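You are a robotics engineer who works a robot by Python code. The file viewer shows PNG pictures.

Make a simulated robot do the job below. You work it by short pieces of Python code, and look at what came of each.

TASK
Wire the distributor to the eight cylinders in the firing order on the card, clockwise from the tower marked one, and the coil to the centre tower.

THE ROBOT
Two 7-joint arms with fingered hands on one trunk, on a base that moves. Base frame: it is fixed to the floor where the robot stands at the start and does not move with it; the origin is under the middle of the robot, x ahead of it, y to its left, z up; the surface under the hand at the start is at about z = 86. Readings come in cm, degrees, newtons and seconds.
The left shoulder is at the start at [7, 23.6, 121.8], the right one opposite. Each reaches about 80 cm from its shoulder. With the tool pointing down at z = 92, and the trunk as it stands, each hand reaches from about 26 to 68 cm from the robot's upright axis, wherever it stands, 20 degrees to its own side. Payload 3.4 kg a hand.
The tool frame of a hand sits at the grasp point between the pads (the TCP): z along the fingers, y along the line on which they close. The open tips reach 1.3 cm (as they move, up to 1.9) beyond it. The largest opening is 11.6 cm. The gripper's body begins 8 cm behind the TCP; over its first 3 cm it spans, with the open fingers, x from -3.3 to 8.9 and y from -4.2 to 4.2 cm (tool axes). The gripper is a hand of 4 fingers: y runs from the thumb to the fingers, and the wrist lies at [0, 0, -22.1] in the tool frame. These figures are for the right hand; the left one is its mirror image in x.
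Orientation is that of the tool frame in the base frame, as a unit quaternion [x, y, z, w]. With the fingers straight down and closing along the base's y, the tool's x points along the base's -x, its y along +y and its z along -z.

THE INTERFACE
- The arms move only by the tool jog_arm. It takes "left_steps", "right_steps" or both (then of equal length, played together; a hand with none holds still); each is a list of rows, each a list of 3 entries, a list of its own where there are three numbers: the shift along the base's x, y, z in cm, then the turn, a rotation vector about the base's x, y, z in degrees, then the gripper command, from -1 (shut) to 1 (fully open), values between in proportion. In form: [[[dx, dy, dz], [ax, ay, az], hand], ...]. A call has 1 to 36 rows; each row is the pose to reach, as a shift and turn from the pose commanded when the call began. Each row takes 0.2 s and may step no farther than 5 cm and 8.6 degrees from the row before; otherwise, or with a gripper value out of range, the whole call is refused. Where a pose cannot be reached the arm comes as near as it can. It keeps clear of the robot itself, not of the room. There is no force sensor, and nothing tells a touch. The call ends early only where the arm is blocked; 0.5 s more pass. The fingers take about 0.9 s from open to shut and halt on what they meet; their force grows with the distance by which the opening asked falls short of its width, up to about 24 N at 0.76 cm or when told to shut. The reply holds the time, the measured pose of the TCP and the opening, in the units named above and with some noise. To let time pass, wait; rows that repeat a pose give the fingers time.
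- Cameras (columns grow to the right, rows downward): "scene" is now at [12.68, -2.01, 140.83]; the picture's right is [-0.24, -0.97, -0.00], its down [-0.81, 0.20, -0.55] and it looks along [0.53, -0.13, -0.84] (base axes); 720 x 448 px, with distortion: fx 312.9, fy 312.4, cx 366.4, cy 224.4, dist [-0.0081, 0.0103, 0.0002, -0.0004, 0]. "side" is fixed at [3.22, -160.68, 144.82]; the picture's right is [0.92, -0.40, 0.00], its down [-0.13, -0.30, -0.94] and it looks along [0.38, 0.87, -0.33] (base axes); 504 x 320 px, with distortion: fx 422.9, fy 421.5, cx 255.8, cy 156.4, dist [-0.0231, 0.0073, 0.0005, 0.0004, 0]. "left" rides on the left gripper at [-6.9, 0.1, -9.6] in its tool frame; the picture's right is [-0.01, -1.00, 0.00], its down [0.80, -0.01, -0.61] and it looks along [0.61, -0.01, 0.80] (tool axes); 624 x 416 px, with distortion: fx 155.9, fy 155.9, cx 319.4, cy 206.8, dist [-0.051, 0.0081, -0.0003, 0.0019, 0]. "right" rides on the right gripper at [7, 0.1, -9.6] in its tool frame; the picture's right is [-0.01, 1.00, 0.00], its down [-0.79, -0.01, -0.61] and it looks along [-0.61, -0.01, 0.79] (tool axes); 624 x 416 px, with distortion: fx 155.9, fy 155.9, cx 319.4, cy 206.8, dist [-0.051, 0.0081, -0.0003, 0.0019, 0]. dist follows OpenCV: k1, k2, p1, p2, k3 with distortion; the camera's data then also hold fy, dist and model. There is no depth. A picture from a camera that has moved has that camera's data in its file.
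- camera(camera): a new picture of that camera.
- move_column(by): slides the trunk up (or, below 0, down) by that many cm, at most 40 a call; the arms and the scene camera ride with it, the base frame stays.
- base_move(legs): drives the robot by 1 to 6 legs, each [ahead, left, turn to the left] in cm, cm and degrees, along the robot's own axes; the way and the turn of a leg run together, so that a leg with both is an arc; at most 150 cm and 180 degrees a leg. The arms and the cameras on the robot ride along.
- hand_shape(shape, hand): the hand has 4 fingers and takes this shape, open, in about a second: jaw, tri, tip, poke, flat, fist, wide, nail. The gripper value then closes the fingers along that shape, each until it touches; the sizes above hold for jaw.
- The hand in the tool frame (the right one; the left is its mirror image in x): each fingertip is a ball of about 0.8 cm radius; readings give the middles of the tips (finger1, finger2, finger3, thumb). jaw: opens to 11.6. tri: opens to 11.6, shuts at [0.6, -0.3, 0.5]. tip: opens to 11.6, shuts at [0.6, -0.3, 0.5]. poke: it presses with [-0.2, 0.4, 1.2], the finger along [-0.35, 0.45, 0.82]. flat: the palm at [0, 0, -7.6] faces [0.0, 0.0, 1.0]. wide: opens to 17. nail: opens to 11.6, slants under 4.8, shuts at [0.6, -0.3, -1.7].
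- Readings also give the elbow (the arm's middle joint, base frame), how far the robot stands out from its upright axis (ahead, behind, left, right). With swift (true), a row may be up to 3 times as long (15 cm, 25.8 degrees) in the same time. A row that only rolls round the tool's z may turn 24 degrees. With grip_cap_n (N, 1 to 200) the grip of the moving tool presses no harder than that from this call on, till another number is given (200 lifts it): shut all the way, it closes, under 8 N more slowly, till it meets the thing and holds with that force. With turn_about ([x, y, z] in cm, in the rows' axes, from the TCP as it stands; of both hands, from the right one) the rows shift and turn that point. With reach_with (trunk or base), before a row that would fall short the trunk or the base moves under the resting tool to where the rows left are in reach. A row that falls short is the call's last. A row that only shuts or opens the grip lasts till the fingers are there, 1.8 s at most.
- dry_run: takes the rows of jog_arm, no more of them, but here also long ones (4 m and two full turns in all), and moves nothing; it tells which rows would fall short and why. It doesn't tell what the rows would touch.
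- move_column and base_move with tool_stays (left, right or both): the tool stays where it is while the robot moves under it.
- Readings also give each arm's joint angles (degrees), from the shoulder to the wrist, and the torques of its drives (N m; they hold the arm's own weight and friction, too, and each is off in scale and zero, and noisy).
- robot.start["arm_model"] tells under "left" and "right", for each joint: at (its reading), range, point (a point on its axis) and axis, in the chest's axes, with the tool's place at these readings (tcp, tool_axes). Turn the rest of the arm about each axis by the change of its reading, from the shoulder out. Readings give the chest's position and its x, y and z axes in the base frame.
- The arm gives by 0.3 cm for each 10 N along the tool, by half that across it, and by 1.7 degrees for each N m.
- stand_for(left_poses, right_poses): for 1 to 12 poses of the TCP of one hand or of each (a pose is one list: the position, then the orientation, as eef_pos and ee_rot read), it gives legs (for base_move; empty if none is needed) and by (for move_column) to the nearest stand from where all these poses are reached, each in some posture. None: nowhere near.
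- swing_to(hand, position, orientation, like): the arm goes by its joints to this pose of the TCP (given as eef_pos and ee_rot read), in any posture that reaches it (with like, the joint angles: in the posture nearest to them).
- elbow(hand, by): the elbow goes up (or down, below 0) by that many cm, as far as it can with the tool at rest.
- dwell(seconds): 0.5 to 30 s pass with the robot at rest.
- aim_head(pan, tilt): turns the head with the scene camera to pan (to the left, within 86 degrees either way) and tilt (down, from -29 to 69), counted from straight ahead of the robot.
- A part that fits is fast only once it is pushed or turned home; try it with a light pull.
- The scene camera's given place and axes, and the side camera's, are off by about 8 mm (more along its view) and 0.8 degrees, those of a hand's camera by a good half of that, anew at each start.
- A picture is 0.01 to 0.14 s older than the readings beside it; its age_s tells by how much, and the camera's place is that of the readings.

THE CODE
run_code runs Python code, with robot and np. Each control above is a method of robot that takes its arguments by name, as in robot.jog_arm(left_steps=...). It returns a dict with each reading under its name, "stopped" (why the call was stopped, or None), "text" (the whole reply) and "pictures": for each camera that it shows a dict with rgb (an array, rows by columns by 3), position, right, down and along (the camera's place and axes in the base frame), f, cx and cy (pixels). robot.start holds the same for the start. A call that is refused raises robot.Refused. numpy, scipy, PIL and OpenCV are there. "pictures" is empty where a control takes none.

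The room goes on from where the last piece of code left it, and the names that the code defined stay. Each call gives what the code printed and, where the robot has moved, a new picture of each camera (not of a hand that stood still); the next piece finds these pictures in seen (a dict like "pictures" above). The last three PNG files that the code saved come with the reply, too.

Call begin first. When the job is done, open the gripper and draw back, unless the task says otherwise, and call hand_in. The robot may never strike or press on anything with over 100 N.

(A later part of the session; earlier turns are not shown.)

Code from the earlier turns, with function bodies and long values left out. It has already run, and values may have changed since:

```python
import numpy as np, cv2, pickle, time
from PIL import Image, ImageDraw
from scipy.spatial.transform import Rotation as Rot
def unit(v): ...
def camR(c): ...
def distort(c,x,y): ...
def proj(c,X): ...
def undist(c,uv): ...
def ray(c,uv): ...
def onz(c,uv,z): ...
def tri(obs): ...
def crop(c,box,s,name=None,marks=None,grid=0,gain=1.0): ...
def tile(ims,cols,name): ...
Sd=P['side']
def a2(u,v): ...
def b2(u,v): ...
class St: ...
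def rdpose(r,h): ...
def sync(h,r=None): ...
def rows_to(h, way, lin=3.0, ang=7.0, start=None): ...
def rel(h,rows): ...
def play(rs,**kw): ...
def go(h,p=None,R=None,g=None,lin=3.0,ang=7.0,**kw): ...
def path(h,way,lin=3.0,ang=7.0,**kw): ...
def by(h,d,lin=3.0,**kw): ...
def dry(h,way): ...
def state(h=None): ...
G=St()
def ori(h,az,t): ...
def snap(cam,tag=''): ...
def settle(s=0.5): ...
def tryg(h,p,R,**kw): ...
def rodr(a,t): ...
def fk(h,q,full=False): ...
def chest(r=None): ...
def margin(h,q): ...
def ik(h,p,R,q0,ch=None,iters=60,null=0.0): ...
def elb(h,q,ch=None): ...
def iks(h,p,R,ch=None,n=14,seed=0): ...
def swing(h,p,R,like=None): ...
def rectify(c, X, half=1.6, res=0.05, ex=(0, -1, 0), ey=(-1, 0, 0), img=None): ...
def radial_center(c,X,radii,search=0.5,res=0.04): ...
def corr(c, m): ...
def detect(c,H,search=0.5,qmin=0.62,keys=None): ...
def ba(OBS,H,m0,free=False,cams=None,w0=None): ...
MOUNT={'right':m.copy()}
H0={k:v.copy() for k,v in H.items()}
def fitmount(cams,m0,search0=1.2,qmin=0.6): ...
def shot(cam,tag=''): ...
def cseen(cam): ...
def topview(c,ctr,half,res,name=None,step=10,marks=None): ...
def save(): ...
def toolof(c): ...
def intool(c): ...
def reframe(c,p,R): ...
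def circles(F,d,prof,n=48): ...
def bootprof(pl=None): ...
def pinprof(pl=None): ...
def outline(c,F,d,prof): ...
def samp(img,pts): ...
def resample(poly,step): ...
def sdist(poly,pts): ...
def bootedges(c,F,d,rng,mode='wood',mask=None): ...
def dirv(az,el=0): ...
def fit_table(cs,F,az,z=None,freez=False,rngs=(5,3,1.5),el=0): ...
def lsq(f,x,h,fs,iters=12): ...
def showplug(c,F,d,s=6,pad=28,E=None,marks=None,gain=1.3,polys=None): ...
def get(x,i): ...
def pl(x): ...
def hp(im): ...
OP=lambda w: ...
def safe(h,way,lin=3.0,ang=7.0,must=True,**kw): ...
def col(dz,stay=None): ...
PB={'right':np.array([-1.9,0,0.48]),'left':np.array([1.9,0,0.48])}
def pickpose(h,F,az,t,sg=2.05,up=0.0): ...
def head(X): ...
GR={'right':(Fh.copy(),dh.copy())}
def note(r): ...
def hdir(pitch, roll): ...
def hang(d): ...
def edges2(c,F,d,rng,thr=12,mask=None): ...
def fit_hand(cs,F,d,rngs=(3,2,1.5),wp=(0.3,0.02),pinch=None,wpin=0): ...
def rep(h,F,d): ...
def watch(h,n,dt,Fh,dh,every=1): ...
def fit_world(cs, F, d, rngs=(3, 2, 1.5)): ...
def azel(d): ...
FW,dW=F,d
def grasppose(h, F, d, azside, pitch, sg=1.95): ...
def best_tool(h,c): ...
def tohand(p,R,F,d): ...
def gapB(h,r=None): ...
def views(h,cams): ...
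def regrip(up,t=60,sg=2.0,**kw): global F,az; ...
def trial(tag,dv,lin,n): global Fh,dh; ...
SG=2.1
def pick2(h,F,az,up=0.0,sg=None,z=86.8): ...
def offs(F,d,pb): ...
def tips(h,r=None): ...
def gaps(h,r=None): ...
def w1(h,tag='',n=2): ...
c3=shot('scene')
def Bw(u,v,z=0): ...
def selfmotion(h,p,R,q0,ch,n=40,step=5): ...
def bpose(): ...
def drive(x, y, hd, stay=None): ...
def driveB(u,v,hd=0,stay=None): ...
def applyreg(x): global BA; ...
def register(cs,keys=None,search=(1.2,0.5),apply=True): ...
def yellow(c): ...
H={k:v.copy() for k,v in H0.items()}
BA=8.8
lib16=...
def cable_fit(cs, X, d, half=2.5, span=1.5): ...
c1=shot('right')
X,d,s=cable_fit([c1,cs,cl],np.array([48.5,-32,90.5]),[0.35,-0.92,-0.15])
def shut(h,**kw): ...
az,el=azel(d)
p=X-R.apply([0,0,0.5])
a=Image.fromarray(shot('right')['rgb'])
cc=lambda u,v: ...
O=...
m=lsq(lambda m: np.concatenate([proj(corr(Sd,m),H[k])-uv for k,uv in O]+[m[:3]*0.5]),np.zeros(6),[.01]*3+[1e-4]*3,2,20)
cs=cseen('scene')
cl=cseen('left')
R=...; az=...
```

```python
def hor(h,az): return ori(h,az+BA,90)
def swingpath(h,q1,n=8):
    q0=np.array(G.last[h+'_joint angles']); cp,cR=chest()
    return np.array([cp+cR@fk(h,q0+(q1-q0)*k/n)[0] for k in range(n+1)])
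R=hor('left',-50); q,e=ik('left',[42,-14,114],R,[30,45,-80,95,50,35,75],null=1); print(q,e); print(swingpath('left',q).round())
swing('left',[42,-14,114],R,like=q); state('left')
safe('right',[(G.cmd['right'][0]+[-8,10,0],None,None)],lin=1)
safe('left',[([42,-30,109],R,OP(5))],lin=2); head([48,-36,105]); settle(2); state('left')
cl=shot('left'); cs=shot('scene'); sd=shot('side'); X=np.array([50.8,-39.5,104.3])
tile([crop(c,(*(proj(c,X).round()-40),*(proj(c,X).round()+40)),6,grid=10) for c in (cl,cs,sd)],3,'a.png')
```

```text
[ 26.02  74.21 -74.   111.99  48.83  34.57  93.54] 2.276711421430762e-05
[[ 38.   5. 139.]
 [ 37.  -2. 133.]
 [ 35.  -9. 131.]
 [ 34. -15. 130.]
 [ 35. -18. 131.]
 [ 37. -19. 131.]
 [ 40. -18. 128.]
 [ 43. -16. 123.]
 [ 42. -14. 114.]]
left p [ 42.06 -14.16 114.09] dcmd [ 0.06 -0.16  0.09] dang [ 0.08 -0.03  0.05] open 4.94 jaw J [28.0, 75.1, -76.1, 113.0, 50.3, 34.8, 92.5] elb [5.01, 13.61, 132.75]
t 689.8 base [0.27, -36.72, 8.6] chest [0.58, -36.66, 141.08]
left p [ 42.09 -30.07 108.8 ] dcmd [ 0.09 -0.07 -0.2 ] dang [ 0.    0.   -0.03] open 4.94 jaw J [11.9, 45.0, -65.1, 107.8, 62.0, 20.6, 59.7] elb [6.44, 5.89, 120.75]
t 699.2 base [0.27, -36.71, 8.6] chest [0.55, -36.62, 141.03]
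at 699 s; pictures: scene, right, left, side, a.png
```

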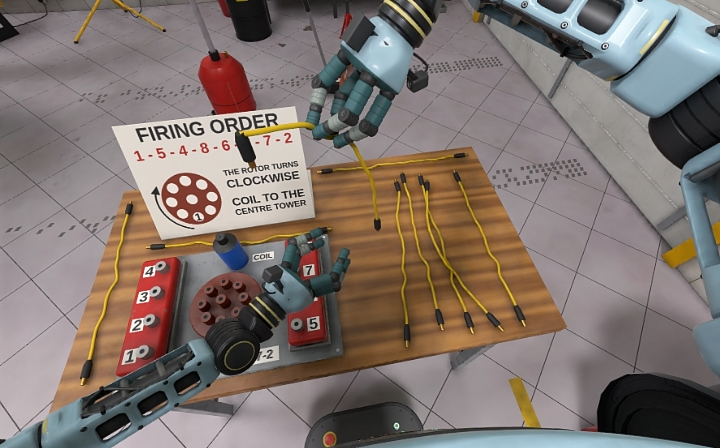

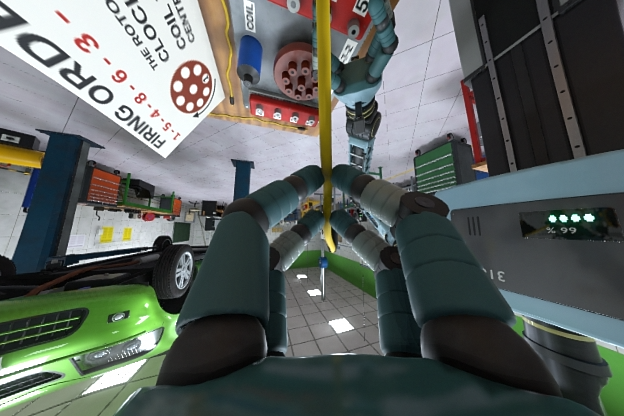

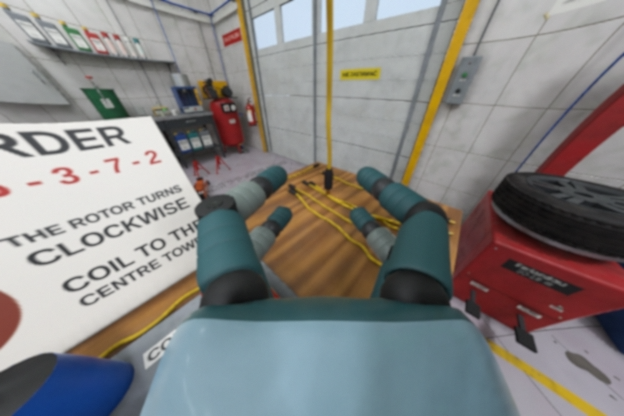

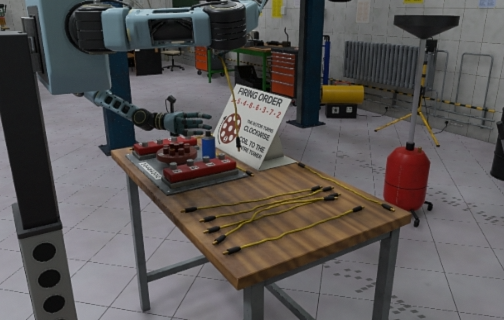

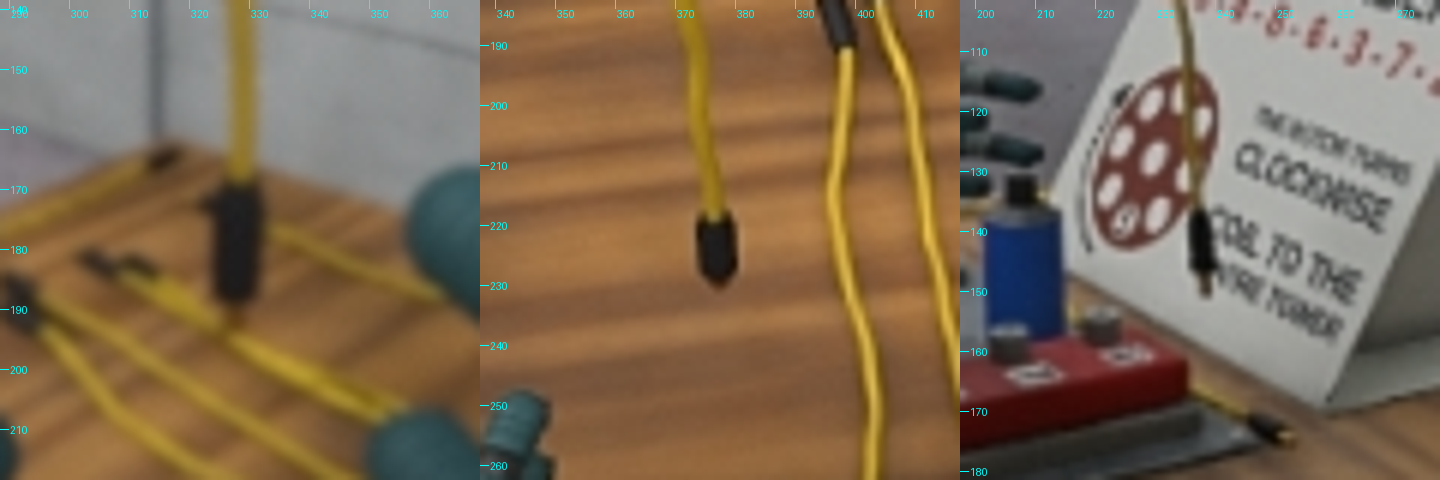

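```python
lib17=r'''
def darkmap(c):
    a=c['rgb'].astype(np.float32); m=a.max(2); 
    return np.clip((95-m)/35,0,1)*np.clip((26-(m-a.min(2)))/10,0,1)
def find_plug(cs,X,rad=7,d=(0,0,-1),step=0.4):
    d=unit(d); g=np.arange(-rad,rad+.01,step); Gd=np.stack(np.meshgrid(g,g,g,indexing='ij'),-1).reshape(-1,3)+X; sc=0
    for c in cs:
        D=cv2.GaussianBlur(darkmap(c),(0,0),1.0); Y=cv2.GaussianBlur(yellow(c),(0,0),1.5); hh,ww=D.shape
        def at(M,s):
            uv=np.round(proj(c,Gd+s*d)).astype(int); ok=(uv[:,0]>=0)&(uv[:,0]<ww)&(uv[:,1]>=0)&(uv[:,1]<hh)
            return M[np.clip(uv[:,1],0,hh-1),np.clip(uv[:,0],0,ww-1)]*ok
        sc=sc+np.log(at(D,-0.6)+.05)+np.log(at(D,-1.8)+.05)+np.log(at(D,-3.0)+.05)+np.log(np.maximum(at(Y,-4.6),at(Y,-5.4))+.1)
    i=sc.argmax(); return Gd[i],float(sc[i])
def measure_hanging(cs,F,d,show=None,rngs=(4,2.5,1.5)):
    F,d,E,q=fit_world(cs,F,d,rngs)
    Xc,dc,s=cable_fit(cs,F-(SG+3.8)*d,d,half=1.5,span=0.6)
    Xc=Xc+dc*((F-(SG+3.8)*d-Xc)@dc)
    print('plug',F,np.round(azel(d),1),q,'cable off',Xc-(F-(SG+3.8)*d),s)
    if show: tile([showplug(c,F,d,6,35,E=e,marks=[proj(c,Xc)]) for c,e in zip(cs,E)],len(cs),show)
    return F,d,Xc
def grasp2(h,F,d,Xc,az,inset=0.0):
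    B=F-SG*d; u=unit(Xc-B); z=dirv(az+BA); z=unit(z-u*(z@u)); x=u if h=='right' else -u
    R=Rot.from_matrix(np.array([x,np.cross(z,x),z]).T); return B-R.apply(PB[h]-[0,0,inset]),R
'''
open('lib17.py','w').write(lib17); exec(lib17)
F,s=find_plug([cl,cs,sd],X); print(F,s)
F,d,Xc=measure_hanging([cl,cs,sd],F,np.array([0,0,-1.]))
r=note(robot.elbow(hand='left',by=8)); state('left')
p,R=grasp2('left',F,d,Xc,-50); safe('left',[(p-R.apply([0,0,3]),R,None)],lin=1.5); settle(); state('left')
cl2=shot('left'); cs2=shot('scene')
F,d,Xc=measure_hanging([cl,cl2,cs2,sd],F,d,'a.png',(2.5,1.5))
```

```text
[ 50.6 -39.3 102.5] -5.233410835266113
plug [ 50.85 -39.38 102.85] [-43.5 -84.1] ([44, 26, 30], 0.24) cable off [ 0.03  0.03 -0.  ] [0.08 0.4  0.  ]
left p [ 42.01 -29.98 108.98] dcmd [ 0.01  0.02 -0.02] dang [ 0.03  0.08 -0.05] open 4.94 jaw J [59.2, 42.9, -121.5, 107.7, 96.3, 51.1, 50.1] elb [18.88, 6.96, 128.82]
t 700.9 base [0.27, -36.71, 8.6] chest [0.65, -36.63, 141.11]
left p [ 47.97 -36.85 106.33] dcmd [ 0.01 -0.05 -0.14] dang [-0.11  0.07  0.04] open 4.94 jaw J [53.1, 22.6, -116.1, 82.5, 93.7, 54.1, 59.8] elb [22.33, -1.5, 124.84]
t 703.7 base [0.27, -36.72, 8.6] chest [0.59, -36.69, 141.34]
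plug [ 50.85 -39.52 102.88] [-36.5 -81.3] ([43, 64, 22, 29], 0.28) cable off [ 0.25 -0.    0.01] [0.07 0.42 0.45 0.  ]
at 704 s; pictures: scene, left, side, a.png
```

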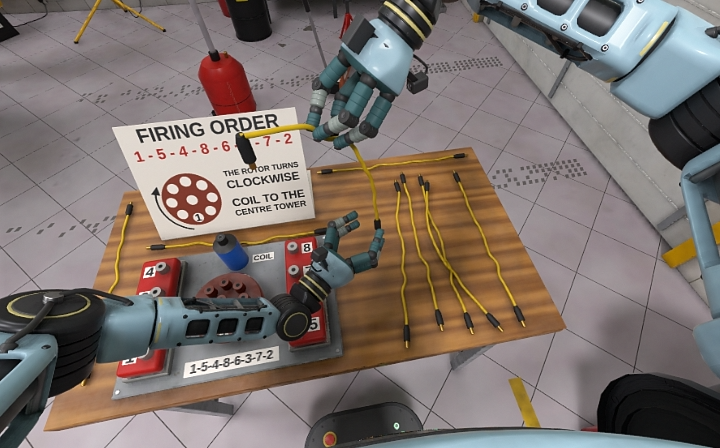

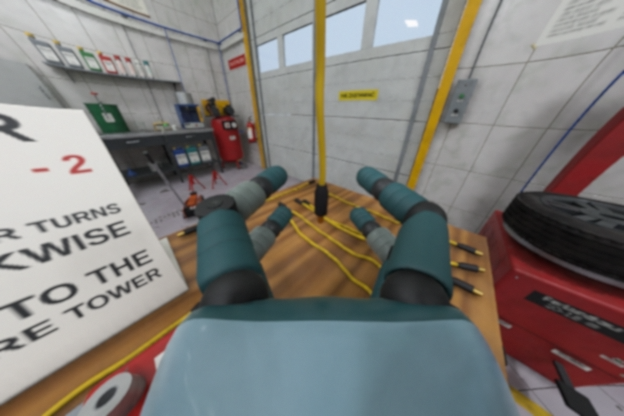

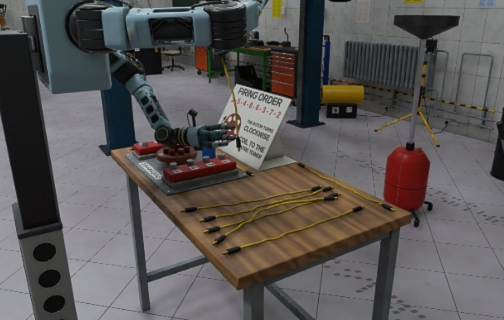

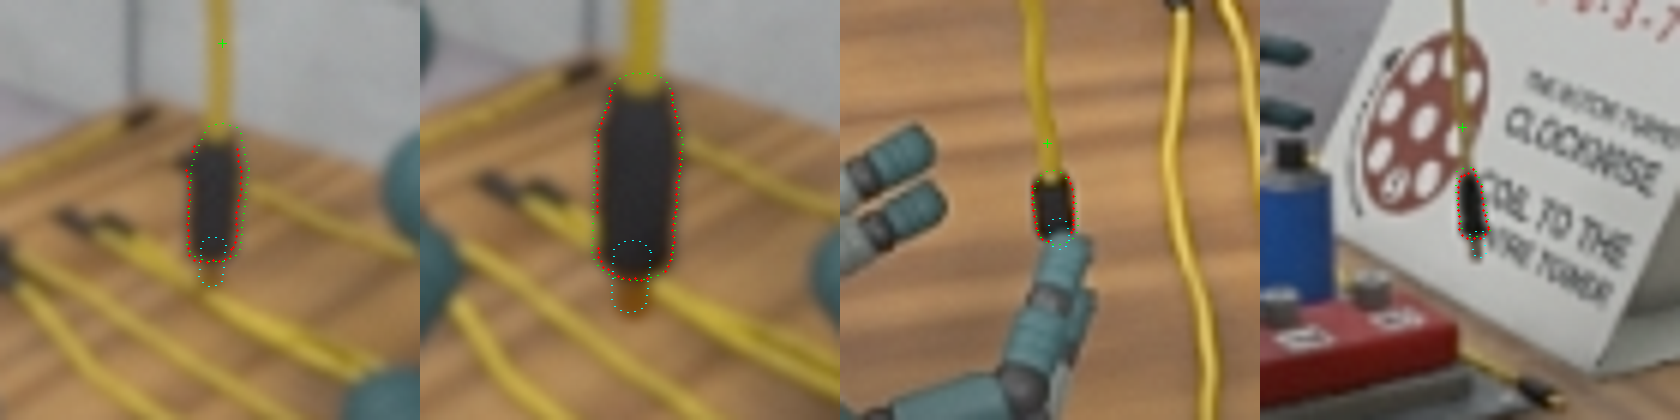

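```python
import inspect
src=open('lib10.py').read().replace("f=pr[...,0]*0.6+pr[...,1]*0.4\n","f=pr[...,0]*0.6+pr[...,1]*0.4; gm=GAM.get(c.get('cam'),1.0); f=100*(np.maximum(f,1)/100)**gm/gm\n").replace("q=p[i]+n[i]*(w@tg[j-3:j+4])/w.sum()","q=p[i]+n[i]*((w@tg[j-3:j+4])/w.sum()+BIAS.get(c.get('cam'),0))").replace("    return float(v@n),float(s),float((F-s*d)[1])\n","    return float(v@n),float(s),float((F-s*d)[1])\n")
open('lib10.py','w').write('GAM={};BIAS={}\n'+src); exec(open('lib10.py').read()); exec(open('lib13.py').read())
tests=[(c3,FW,dW),(cl2,F,d),(cl,F,d)]
for gm in(1.0,1.6,2.2):
    GAM['left']=gm; o=[]
    for c,f_,d_ in tests:
        e=edges2(c,f_,d_,2.0); sdv=sdist(outline(c,f_,d_,bootprof()),e); o.append((len(e),round(float(np.mean(sdv)),2)))
    print(gm,o)
a=cl['rgb'][140:160,328].astype(int); print(a[::5], cl2['rgb'][100:180:20,320].astype(int), cl2['rgb'][230,340:350:3].astype(int), cs2['rgb'][200,372:376], cs2['rgb'][200,360:364], sd['rgb'][120,233:238])
```

```text
1.0 [(18, -0.2), (64, -0.34), (44, -0.39)]
1.6 [(18, -0.2), (60, -0.04), (43, -0.08)]
2.2 [(18, -0.2), (50, 0.19), (37, 0.09)]
[[147 123  56]
 [142 121  58]
 [144 124  65]
 [145 124  65]] [[160 134  33]
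 [147 122  25]
 [141 117  26]
 [135 115  46]] [[110  81  34]
 [132 106  39]
 [148 123  45]
 [126 100  24]] [[153 114  49]
 [171 137  45]
 [162 129  29]
 [143 107  23]] [[149 106  67]
 [148 105  66]
 [149 105  66]
 [150 105  66]] [[135 107  99]
 [176 155 137]
 [124 106  76]
 [ 94  77  48]
 [147 131 114]]
at 704 s; pictures: none, as the robot has not moved
```

```python
GAM['left']=1.7
def yellow(c):
    a=c['rgb'].astype(np.float32); s=a.sum(2)+30
    return np.clip(((a[...,1]-a[...,2])/s-0.115)*7,0,1)*np.clip((a[...,1]-0.73*a[...,0])/(0.06*a[...,0]+1),0,1)
F,d,Xc=measure_hanging([cl,cl2,cs,sd],F,d,None,(2,1.5))
p,R=grasp2('left',F,d,Xc,-50,0.05); safe('left',[(p,R,OP(3.2))],lin=0.8); settle()
c=shot('left'); pt,Rt=best_tool('left',c); print(pt-p); GR['left']=tohand(pt,Rt,F,d); print(rep('left',*GR['left']),'cable',Rt.inv().apply(Xc-pt))
ims=[showplug(intool(c),*GR['left'],5,40)]; ims.append(w1('left','open'))
print(shut('left'),tips('left').ravel()); ims.append(w1('left','shut')); tile(ims,3,'a.png')
```

```text
plug [ 50.76 -39.45 102.92] [-36.6 -82.1] ([40, 58, 26, 28], 0.26) cable off [ 0.24  0.02 -0.  ] [0.29 0.55 0.44 0.02]
[ 0.09 -0.02  0.07]
off -0.14 s 2.16 y -0.03 pitch 87.5 roll 2.8 tip [5.41 0.14 0.49] cable [-1.81 -0.04  0.34]
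open 705.5 off -0.14 s 2.11 y 0.01 pitch 89.9 roll 2.1 tip [5.36 0.14 0.35] (4.87, 4.73) 0.04
(2.34, 1.74) [-1.86  1.17  0.53  1.89  1.22  0.47  1.88 -1.12  0.36 -1.77 -0.57  0.6 ]
shut 707.9 off 0.06 s 2.25 y 0.04 pitch 96.1 roll -2.5 tip [ 5.48 -0.11  0.16] (2.34, 1.74) 0.05
at 708 s; pictures: scene, left, side, a.png
```

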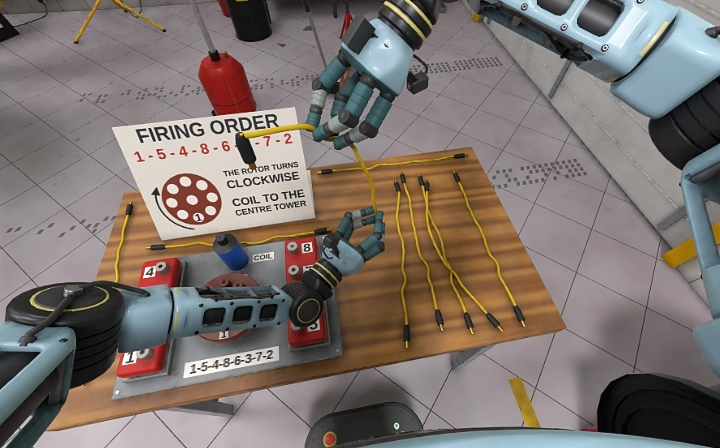

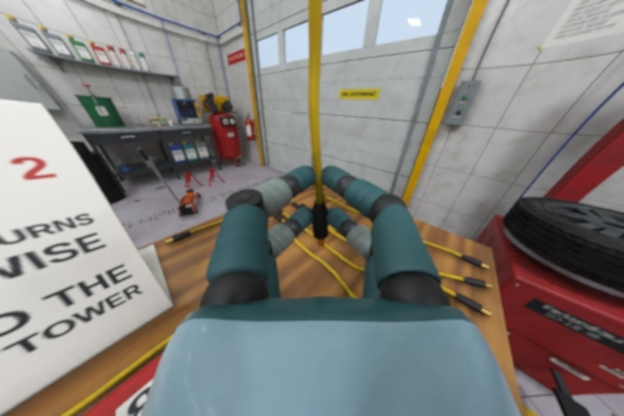

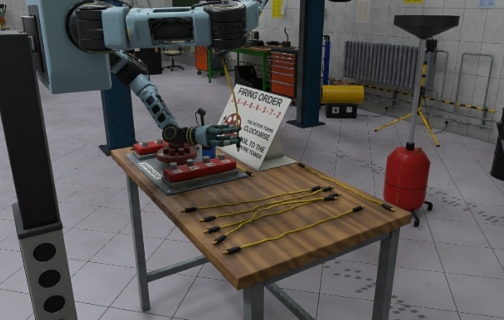

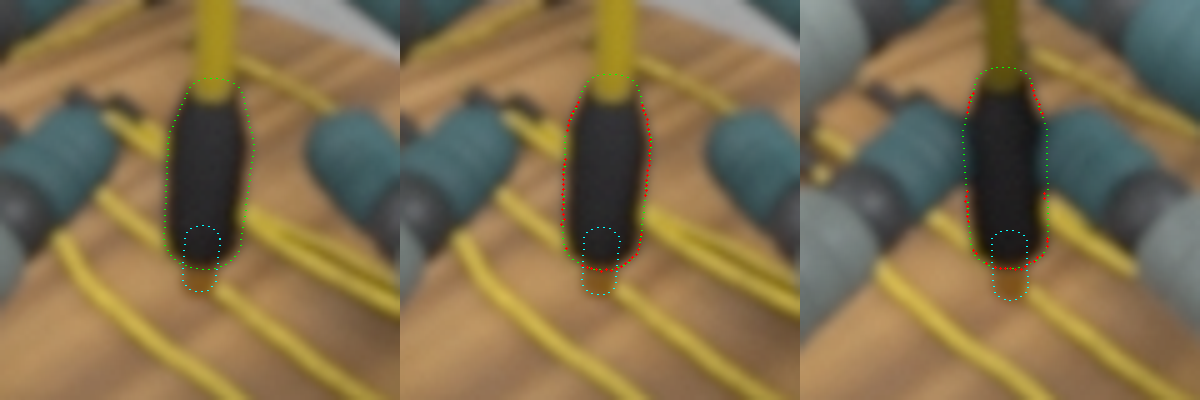

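```python
def both(wl,wr,lin=1.5,ang=4.0,check=True):
    # same number of waypoints for both hands, synchronised
    out={'left':[],'right':[]}; cur={h:(*G.cmd[h],G.grip[h]) for h in out}; chk={'left':[],'right':[]}
    for a,b in zip(wl,wr):
        tg={}; n=1
        for h,w in(('left',a),('right',b)):
            p,R,g=cur[h]; w=w or (None,None); q=p if w[0] is None else np.asarray(w[0],float); Q=R if w[1] is None else w[1]; gg=g if len(w)<3 or w[2] is None else w[2]
            tg[h]=(q,Q,gg); n=max(n,int(np.ceil(np.linalg.norm(q-p)/lin)),int(np.ceil(np.degrees((Q*R.inv()).magnitude())/ang))); chk[h].append(tg[h])
        for h in out:
            p,R,g=cur[h]; q,Q,gg=tg[h]; rv=(Q*R.inv()).as_rotvec()
            out[h]+=[(p+(q-p)*k/n,Rot.from_rotvec(rv*k/n)*R,gg) for k in range(1,n+1)]; cur[h]=tg[h]
    if check:
        t=robot.dry_run(left_steps=rel('left',chk['left']),right_steps=rel('right',chk['right']))['text']
        if not t.startswith('every row'): print('NOT REACHABLE:',t[:500]); raise RuntimeError('not reachable')
    return play(out)
both([([45,-37,117],hor('left',-50))],[([49,-47,137],ori('right',-75,-85))]); settle(); print(gaps('left'),gaps('right')); state()
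a=Image.fromarray(shot('scene')['rgb']); a.save('a.png')
```

```text
(2.34, 1.74) (1.98, 1.79)
left p [ 45.05 -37.11 116.97] dcmd [ 0.05 -0.11 -0.03] dang [-0.05  0.1  -0.28] open 0.0 jaw J [63.5, 36.4, -111.9, 114.9, 118.4, 45.3, 32.0] elb [22.06, 4.54, 130.12]
right p [ 49.04 -46.95 137.07] dcmd [0.04 0.05 0.07] dang [ 0.21 -0.07 -0.1 ] open 0.0 jaw J [64.5, 66.1, -61.6, 90.7, -16.4, 75.4, 6.1] elb [26.74, -81.3, 136.86]
t 712.0 base [0.27, -36.72, 8.6] chest [0.55, -36.87, 141.55]
at 712 s; pictures: scene, right, left, side, a.png
```

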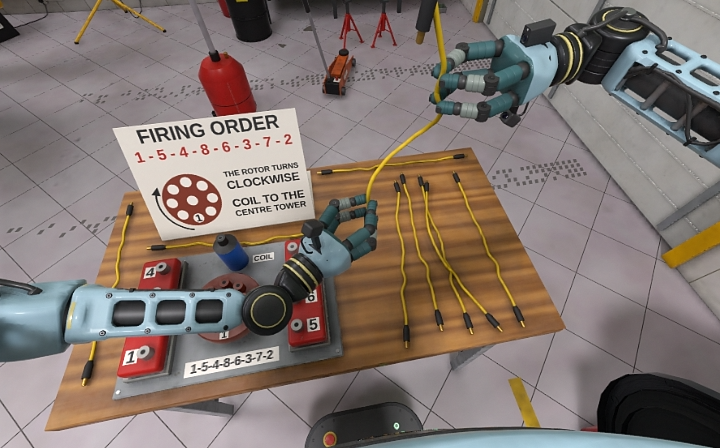

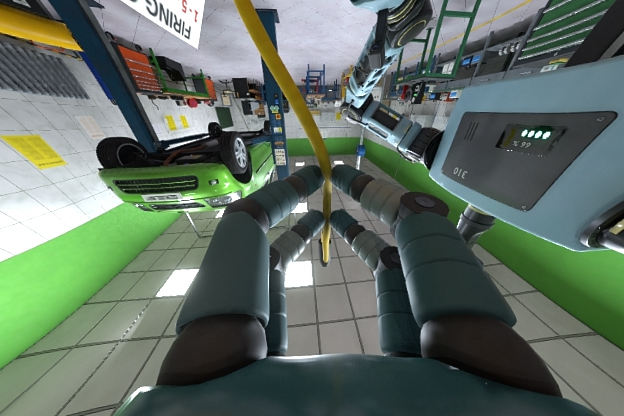

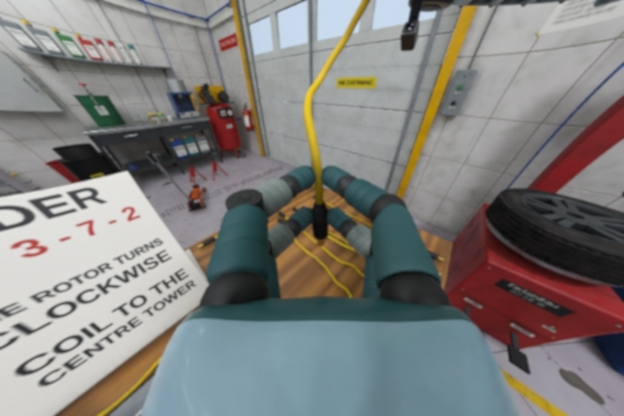

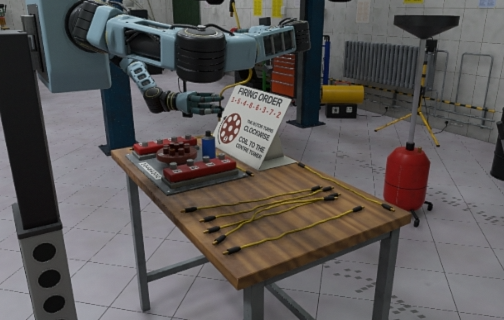

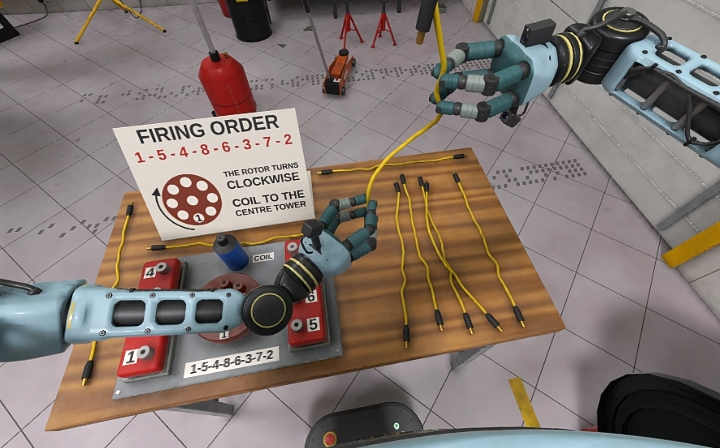

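```python
safe('right',[([50,-54,130],ori('right',-85,-85),None)],lin=1.5); go('right',g=OP(9))
safe('right',[([47,-72,132],ori('right',-95,-80),None)],lin=3); settle(2); print(gaps('left')); im=w1('left'); im.save('a.png')
```

```text
(2.34, 1.74)
 719.7 off 0.07 s 2.28 y 0.05 pitch 95.6 roll -2.2 tip [ 5.51 -0.09  0.2 ] (2.34, 1.74) 0.05
at 720 s; pictures: scene, right, left, side, a.png
```

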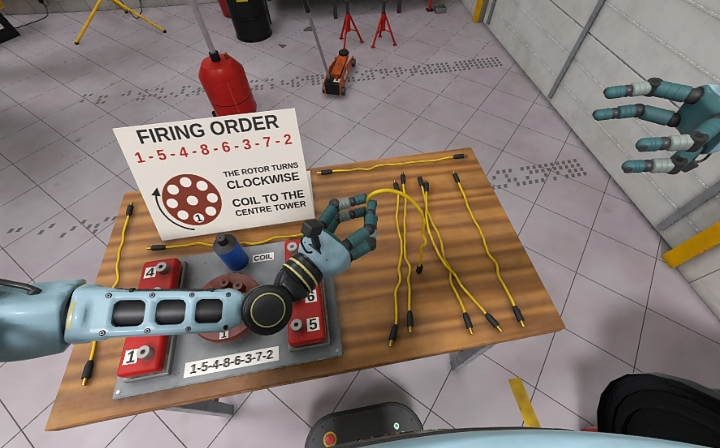

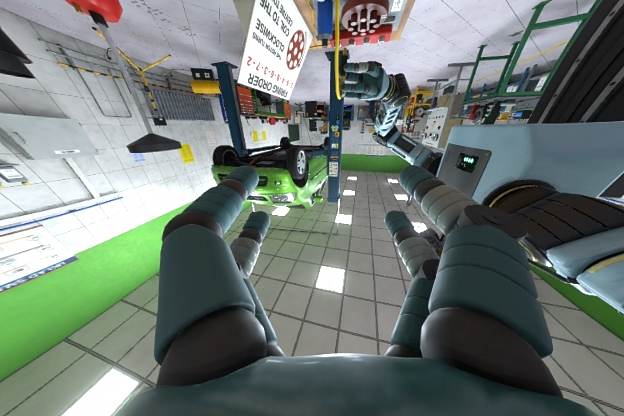

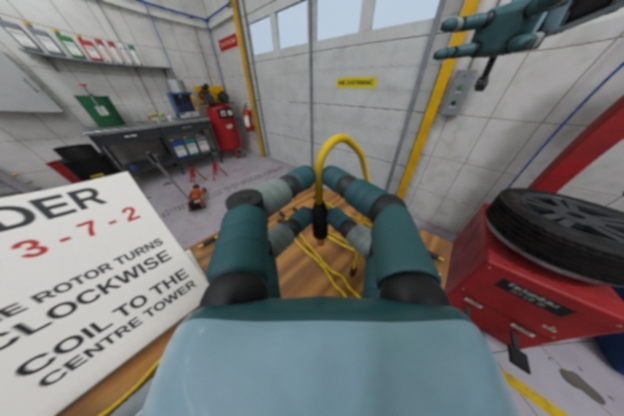

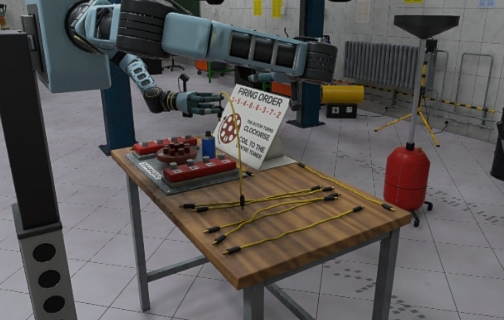

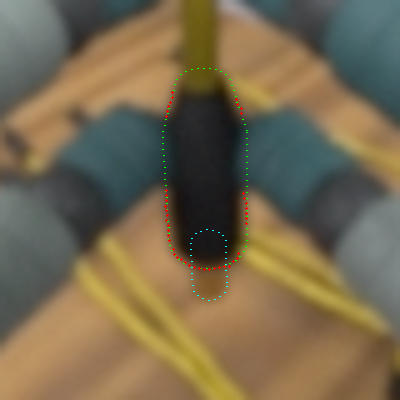

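```python
safe('left',[([45,-35,125],hor('left',-55),None)],lin=1.5); state('left')
R=hor('right',55); p=np.array([42,-60,106.]); q,e=ik('right',p,R,[40,50,-90,95,60,45,85],null=1); print(q,e,elb('right',q)); print(swingpath('right',q).round())
cl=shot('left'); cs=shot('scene'); sd=shot('side'); F,s=find_plug([cl,cs,sd],np.array([49,-45,96.])); print(F,s)
```

```text
left p [ 44.86 -34.98 124.89] dcmd [-0.14  0.02 -0.11] dang [ 0.14  0.12 -0.19] open 0.0 jaw J [75.6, 47.3, -109.2, 126.9, 127.3, 34.5, 30.7] elb [20.63, 8.77, 135.05]
t 723.6 base [0.27, -36.71, 8.6] chest [0.52, -36.94, 141.11]
[ 25.73  76.32 -87.74  85.97  32.59  66.38 108.23] 7.184109971535833e-05 [ 18.43 -84.16 132.84]
[[ 47. -72. 132.]
 [ 47. -70. 129.]
 [ 48. -68. 126.]
 [ 48. -67. 123.]
 [ 47. -65. 120.]
 [ 47. -64. 117.]
 [ 46. -63. 113.]
 [ 44. -61. 110.]
 [ 42. -60. 106.]]
[ 45.2 -48.   94.2] -5.557997226715088
at 724 s; pictures: scene, left, side
```

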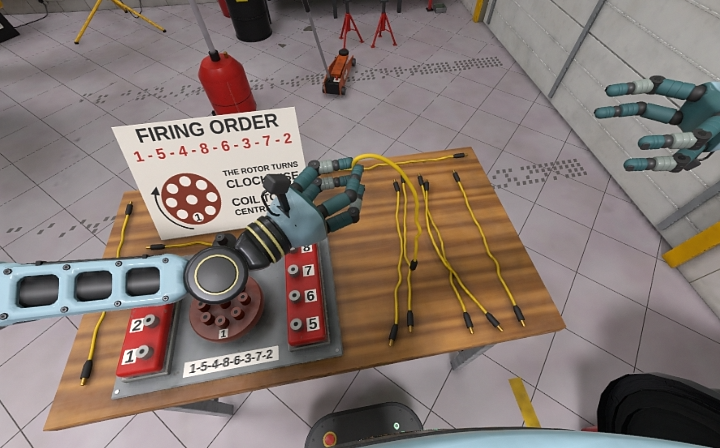

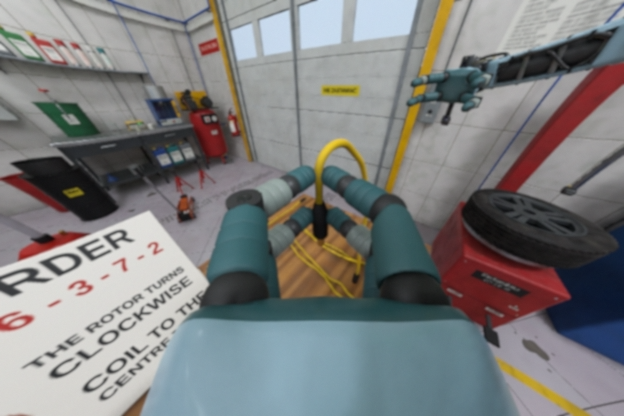

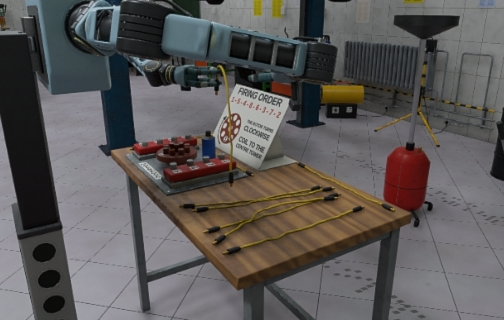

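```python
def take_hanging(h,F,az,extra=('scene',),inset=0.05,name='a.png'):
    R=hor(h,az); z=R.apply([0,0,1]); side=R.apply([0,1,0]); d=np.array([0,0,-1.])
    p0=F+[0,0,SG+1.9]
    safe(h,[(p0-7*z+2.5*side*(1 if h=='right' else -1)+[0,0,1],R,OP(7))],lin=2); settle(1.5)
    cs=[shot(h)]+[shot(k) for k in extra]
    F,s=find_plug(cs,F,rad=4,step=0.3); F,d,Xc=measure_hanging(cs,F,d)
    p,R=grasp2(h,F,d,Xc,az,inset); safe(h,[(p-R.apply([0,0,2.5]),R,OP(5))],lin=1.5); settle()
    cs.append(shot(h)); F,d,Xc=measure_hanging(cs,F,d,None,(2.5,1.5))
    ims=[showplug(c,F,d,5,30,marks=[proj(c,Xc)]) for c in cs]
    p,R=grasp2(h,F,d,Xc,az,inset); safe(h,[(p,R,OP(3.2))],lin=0.8); settle()
    c=shot(h); pt,Rt=best_tool(h,c); GR[h]=tohand(pt,Rt,F,d); print('pred',rep(h,*GR[h]),'cable',Rt.inv().apply(Xc-pt))
    o0=offs(*GR[h],PB[h]); im=w1(h,'open'); o1=offs(*GR[h],PB[h])
    if abs(o1[0]-o0[0])>0.35 or abs(o1[2])>0.5: tile(ims+[im],5,name); raise RuntimeError('plug not where expected')
    print(shut(h),tips(h).ravel()); ims.append(w1(h,'shut').resize((300,300))); tile(ims,5,name)
R=hor('right',70); p=np.array([43,-60,106.]); q,e=ik('right',p,R,[40,50,-90,95,40,55,100],null=1); print(q,e)
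swing('right',p,R,like=q)
take_hanging('right',F,72); state()
```

```text
[ 32.86  69.12 -87.15  71.    15.22  77.   123.45] 7.05680768519961e-05
plug [ 45.37 -47.72  94.16] [ 51.6 -89.4] ([67, 18], 0.08) cable off [ 0.05  0.29 -0.02] [0.69 0.31]
plug [ 45.33 -47.72  94.09] [-90.3 -87.6] ([68, 21, 81], 0.19) cable off [ 0.01 -0.01  0.  ] [0.71 0.3  0.76]
pred off -0.14 s 2.13 y -0.14 pitch -90.1 roll -0.0 tip [-5.38 -0.14  0.34] cable [ 1.87 -0.13  0.34]
open 735.9 off -0.10 s 2.25 y -0.13 pitch -90.1 roll -0.3 tip [-5.49 -0.14  0.37] (4.79, 4.77) 0.04
(2.28, 1.74) [ 1.89  0.98  0.54 -1.9   1.29  0.39 -1.95 -0.99  0.41  1.82 -0.76  0.65]
shut 738.3 off -0.40 s 2.19 y 0.12 pitch -101.5 roll 0.8 tip [-5.29  0.17 -0.62] (2.28, 1.74) 0.09
left p [ 45.07 -35.01 124.96] dcmd [ 0.07 -0.01 -0.04] dang [ 0.11  0.04 -0.15] open 0.0 jaw J [75.2, 47.1, -109.2, 126.6, 126.6, 34.7, 31.0] elb [20.63, 8.38, 135.35]
right p [ 45.35 -47.95  98.05] dcmd [ 0.08  0.03 -0.05] dang [-0.1  -0.1  -0.03] open 0.06 jaw J [31.7, 46.0, -84.7, 56.6, 10.1, 67.7, 122.1] elb [24.34, -74.87, 123.73]
t 738.3 base [0.27, -36.72, 8.6] chest [0.55, -36.83, 141.45]
at 738 s; pictures: scene, right, side, a.png
```

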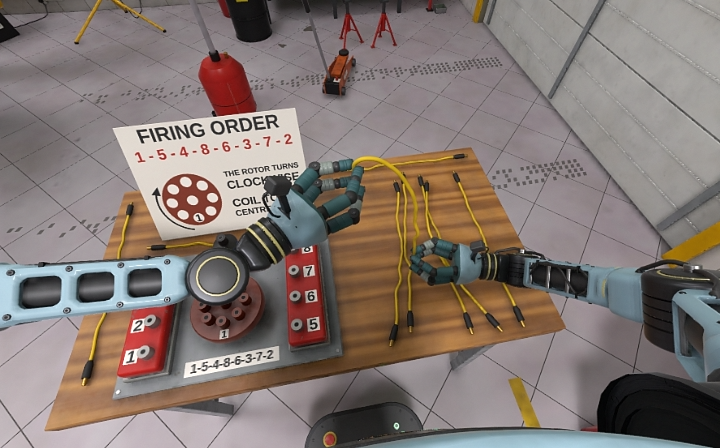

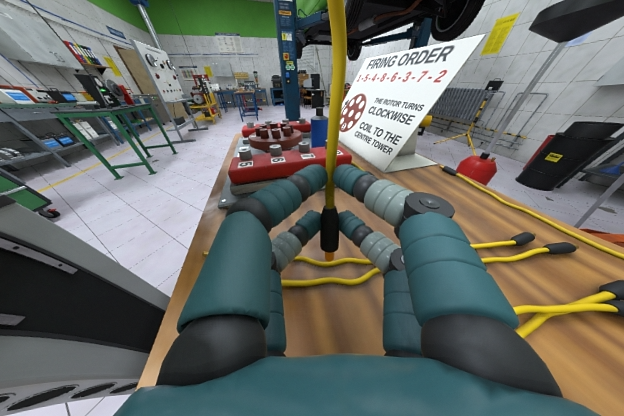

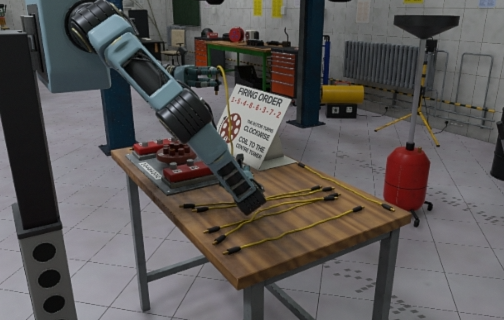

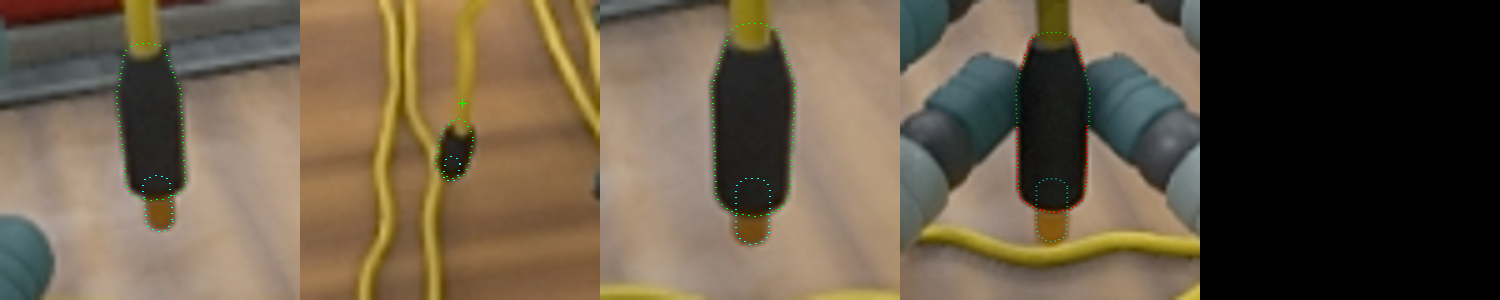

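```python
def recentre(h,want=0.05,s_want=None):
    go(h,g=OP(3.2)); settle(1.5)
    x=PB[h][0]; GR[h]=(np.array([x+np.sign(x)*SG,0,0.4]),np.array([np.sign(x),0,0.]))
    for i in range(3):
        w1(h,'open'); o=offs(*GR[h],PB[h]); e=np.array([np.sign(x)*(o[1]-(s_want or SG)),o[2],o[0]-want])
        if np.abs(e).max()<0.07: break
        by(h,G.cmd[h][1].apply(e),lin=0.5); settle()
    print(shut(h),tips(h).ravel()); return w1(h,'shut')
recentre('right',0.06).save('a.png')
```

```text
open 741.1 off -0.30 s 2.20 y -0.26 pitch -91.8 roll 1.7 tip [-5.44 -0.15  0.07] (4.71, 4.88) 0.12
open 742.9 off 0.22 s 2.16 y 0.08 pitch -92.0 roll 1.6 tip [-5.41  0.18  0.58] (4.71, 4.88) 0.09
open 744.3 off 0.07 s 2.10 y -0.01 pitch -93.4 roll 1.4 tip [-5.35  0.07  0.35] (4.71, 4.88) 0.06
(2.41, 2.01) [ 1.93  1.09  0.57 -1.92  1.23  0.33 -1.94 -1.18  0.47  1.78 -0.92  0.64]
shut 746.6 off 0.33 s 2.16 y -0.03 pitch -97.0 roll -1.7 tip [-5.42 -0.13  0.38] (2.41, 2.01) 0.08
at 747 s; pictures: scene, side, a.png
```

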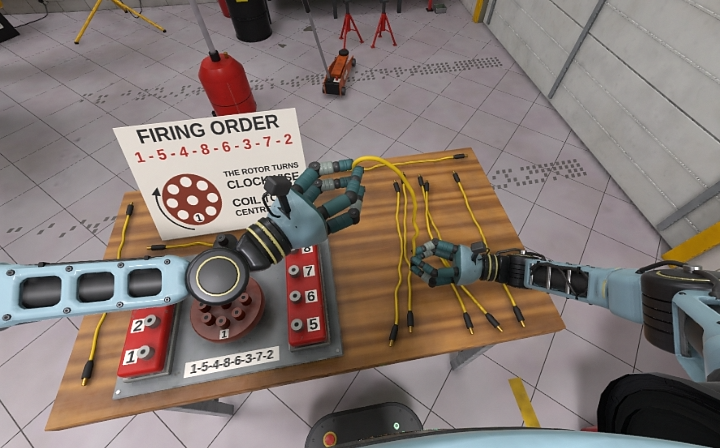

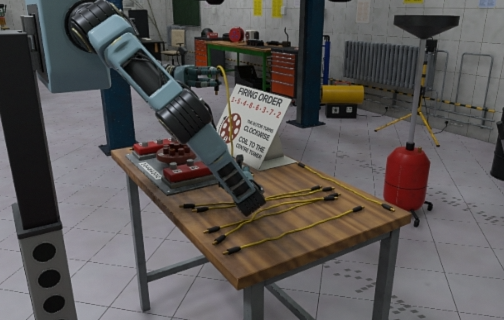

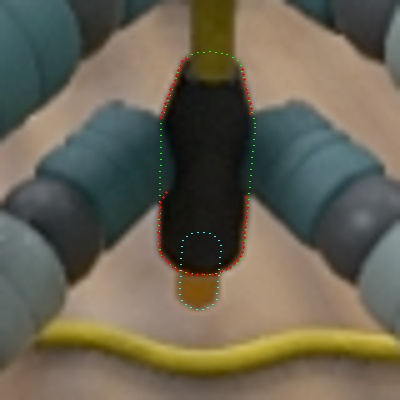

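```python
both([([45,-30,114],hor('left',-50))],[([43,-49,112],hor('right',65))],lin=1.2); settle(1.5); head([44,-40,115]); settle(); state()
def measure_both(show='a.png'):
    cL,cR,cS=shot('left'),shot('right'),shot('scene'); ims=[]
    for h,own,oth in(('left',cL,cR),('right',cR,cL)):
        if GR.get(h) is None: continue
        p,R=best_tool(h,own); V=[intool(own),reframe(oth,p,R),reframe(cS,p,R)]
        F1,d1,E,q=fit_hand(V[:1],*GR[h],rngs=(3,1.5)); print(h,'own  ',rep(h,F1,d1),gaps(h))
        F,d,E,q=fit_hand(V,F1,d1,rngs=(3,2,1.5)); print(h,'multi',rep(h,F,d),q); GR[h]=(F,d)
        ims+=[showplug(c,F,d,7,25,E=e) for c,e in zip(V,E)]
    if show: tile(ims,3,show)
measure_both()
```

```text
left p [ 45.01 -29.99 114.07] dcmd [0.01 0.01 0.07] dang [ 0.01  0.26 -0.13] open 0.0 jaw J [62.5, 47.5, -114.1, 113.4, 101.4, 42.0, 47.6] elb [18.31, 8.46, 130.81]
right p [ 43.07 -48.97 112.13] dcmd [0.07 0.03 0.13] dang [ 0.1  -0.13  0.1 ] open 0.0 jaw J [29.0, 75.5, -77.8, 102.5, 20.8, 49.2, 118.4] elb [19.2, -84.03, 133.09]
t 752.7 base [0.27, -36.71, 8.6] chest [0.61, -36.79, 141.28]
left own   off 0.23 s 2.37 y 0.06 pitch 98.1 roll -1.9 tip [ 5.61 -0.07  0.19] (2.34, 1.74)
left multi off 0.22 s 2.42 y 0.07 pitch 95.8 roll -2.2 tip [ 5.67 -0.08  0.32] ([40, 26, 6], 0.13)
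right own   off 0.22 s 2.11 y -0.04 pitch -94.7 roll -1.3 tip [-5.37 -0.12  0.41] (2.41, 2.01)
right multi off 0.04 s 2.01 y -0.06 pitch -91.4 roll -1.0 tip [-5.26 -0.12  0.43] ([67, 15, 18], 0.1)
at 753 s; pictures: scene, right, left, side, a.png
```

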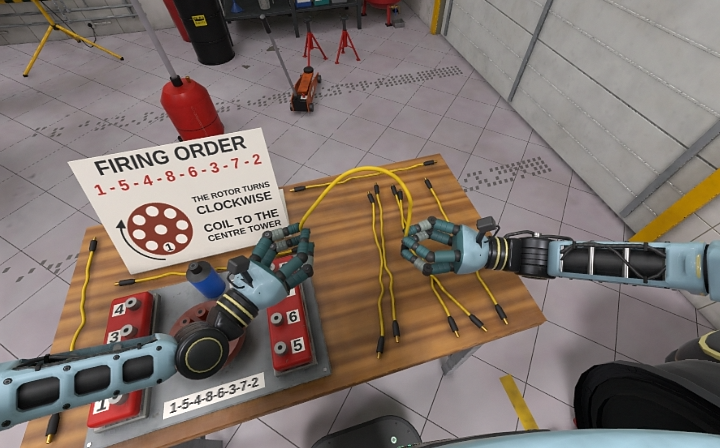

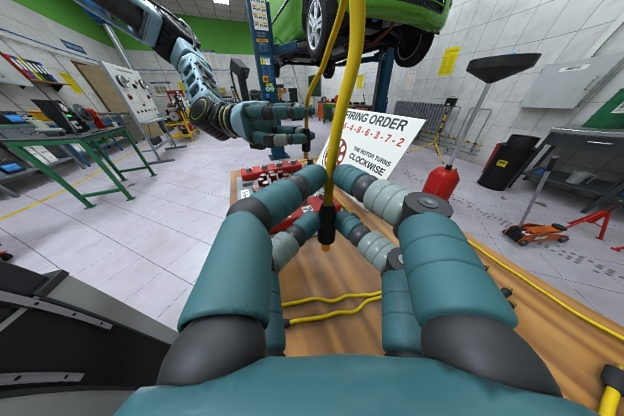

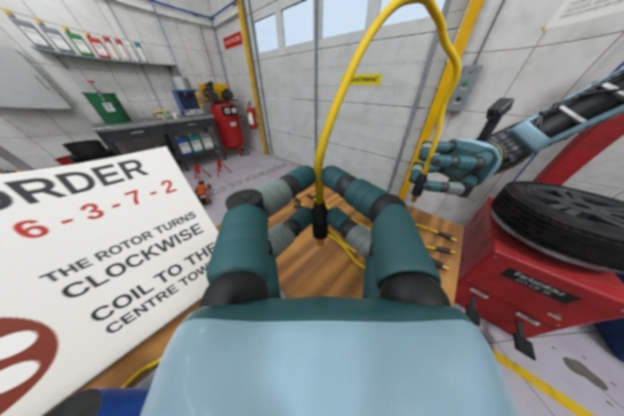

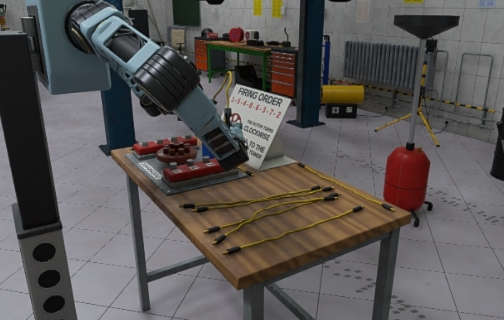

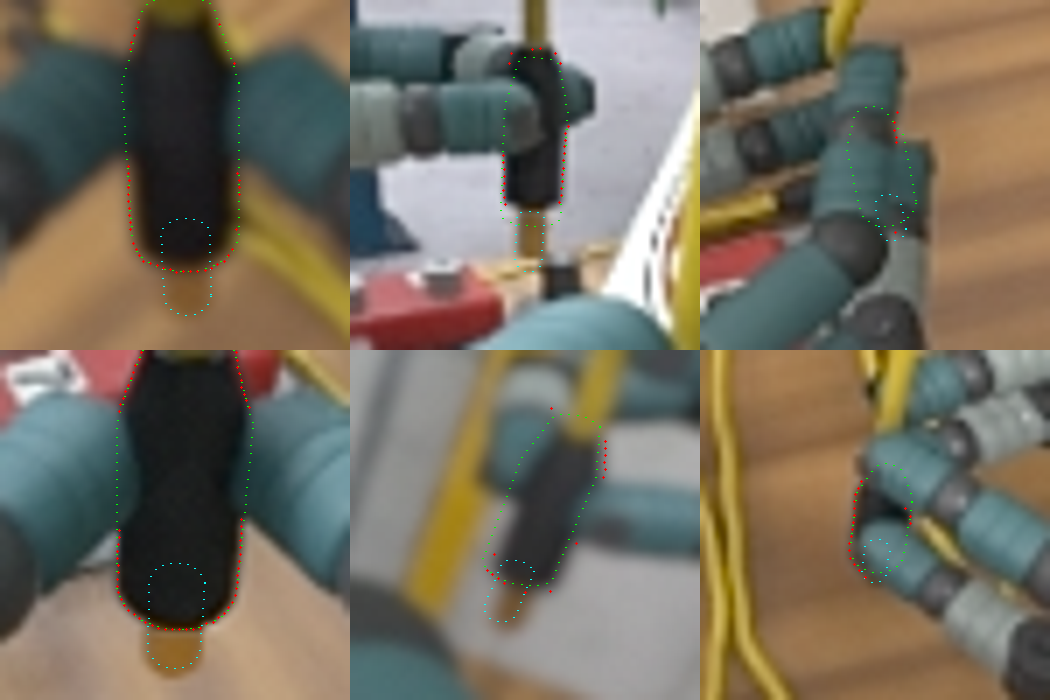

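```python
def plugpose(h,hole,az,hgt):
    # tool pose that puts the plug upright with its boot front hgt above the hole
    F,d=GR[h]; R0=hor(h,az); dw=R0.apply(d); ax=np.cross(dw,[0,0,-1.]); s=np.linalg.norm(ax)
    R=Rot.from_rotvec(ax/s*np.arcsin(s))*R0 if s>1e-6 else R0
    return np.asarray(hole,float)+[0,0,hgt]-R.apply(F),R
driveB(-48,-10); col(-6,'both')
both([plugpose('left',H['T5'],-45,10)],[plugpose('right',H['c6'],65,10)],lin=1.5)
both([plugpose('left',H['T5'],-45,4)],[plugpose('right',H['c6'],65,4.5)],lin=1.5)
head(Bw(0,-7,96)); settle(); state(); measure_both()
```

```text
left p [ 42.09  -4.47 103.2 ] dcmd [ 0.38  0.02 -0.  ] dang [ 0.17 -0.03  0.06] open 0.0 jaw J [60.1, 48.3, -116.6, 90.2, 79.5, 53.5, 75.0] elb [9.36, 22.54, 123.91]
right p [ 39.51 -21.43 102.3 ] dcmd [ 0.33 -0.01 -0.03] dang [-0.03 -0.04  0.33] open 0.0 jaw J [33.5, 49.0, -77.3, 88.9, 18.1, 36.7, 117.2] elb [16.93, -62.18, 118.68]
t 766.8 base [-8.05, -22.81, 8.6] chest [-7.52, -22.82, 135.07]
left own   off 0.08 s 2.28 y 0.04 pitch 95.9 roll -1.3 tip [ 5.51 -0.04  0.18] (2.34, 1.87)
left multi off 0.15 s 2.32 y 0.05 pitch 95.7 roll -1.4 tip [ 5.57 -0.04  0.26] ([56, 29, 2], 0.17)
right own   off 0.32 s 2.12 y -0.03 pitch -96.8 roll -1.5 tip [-5.39 -0.12  0.38] (2.41, 2.01)
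right multi off 0.14 s 2.01 y -0.05 pitch -95.2 roll -1.6 tip [-5.26 -0.15  0.32] ([63, 24, 7], 0.2)
at 767 s; pictures: scene, right, left, side, a.png
```

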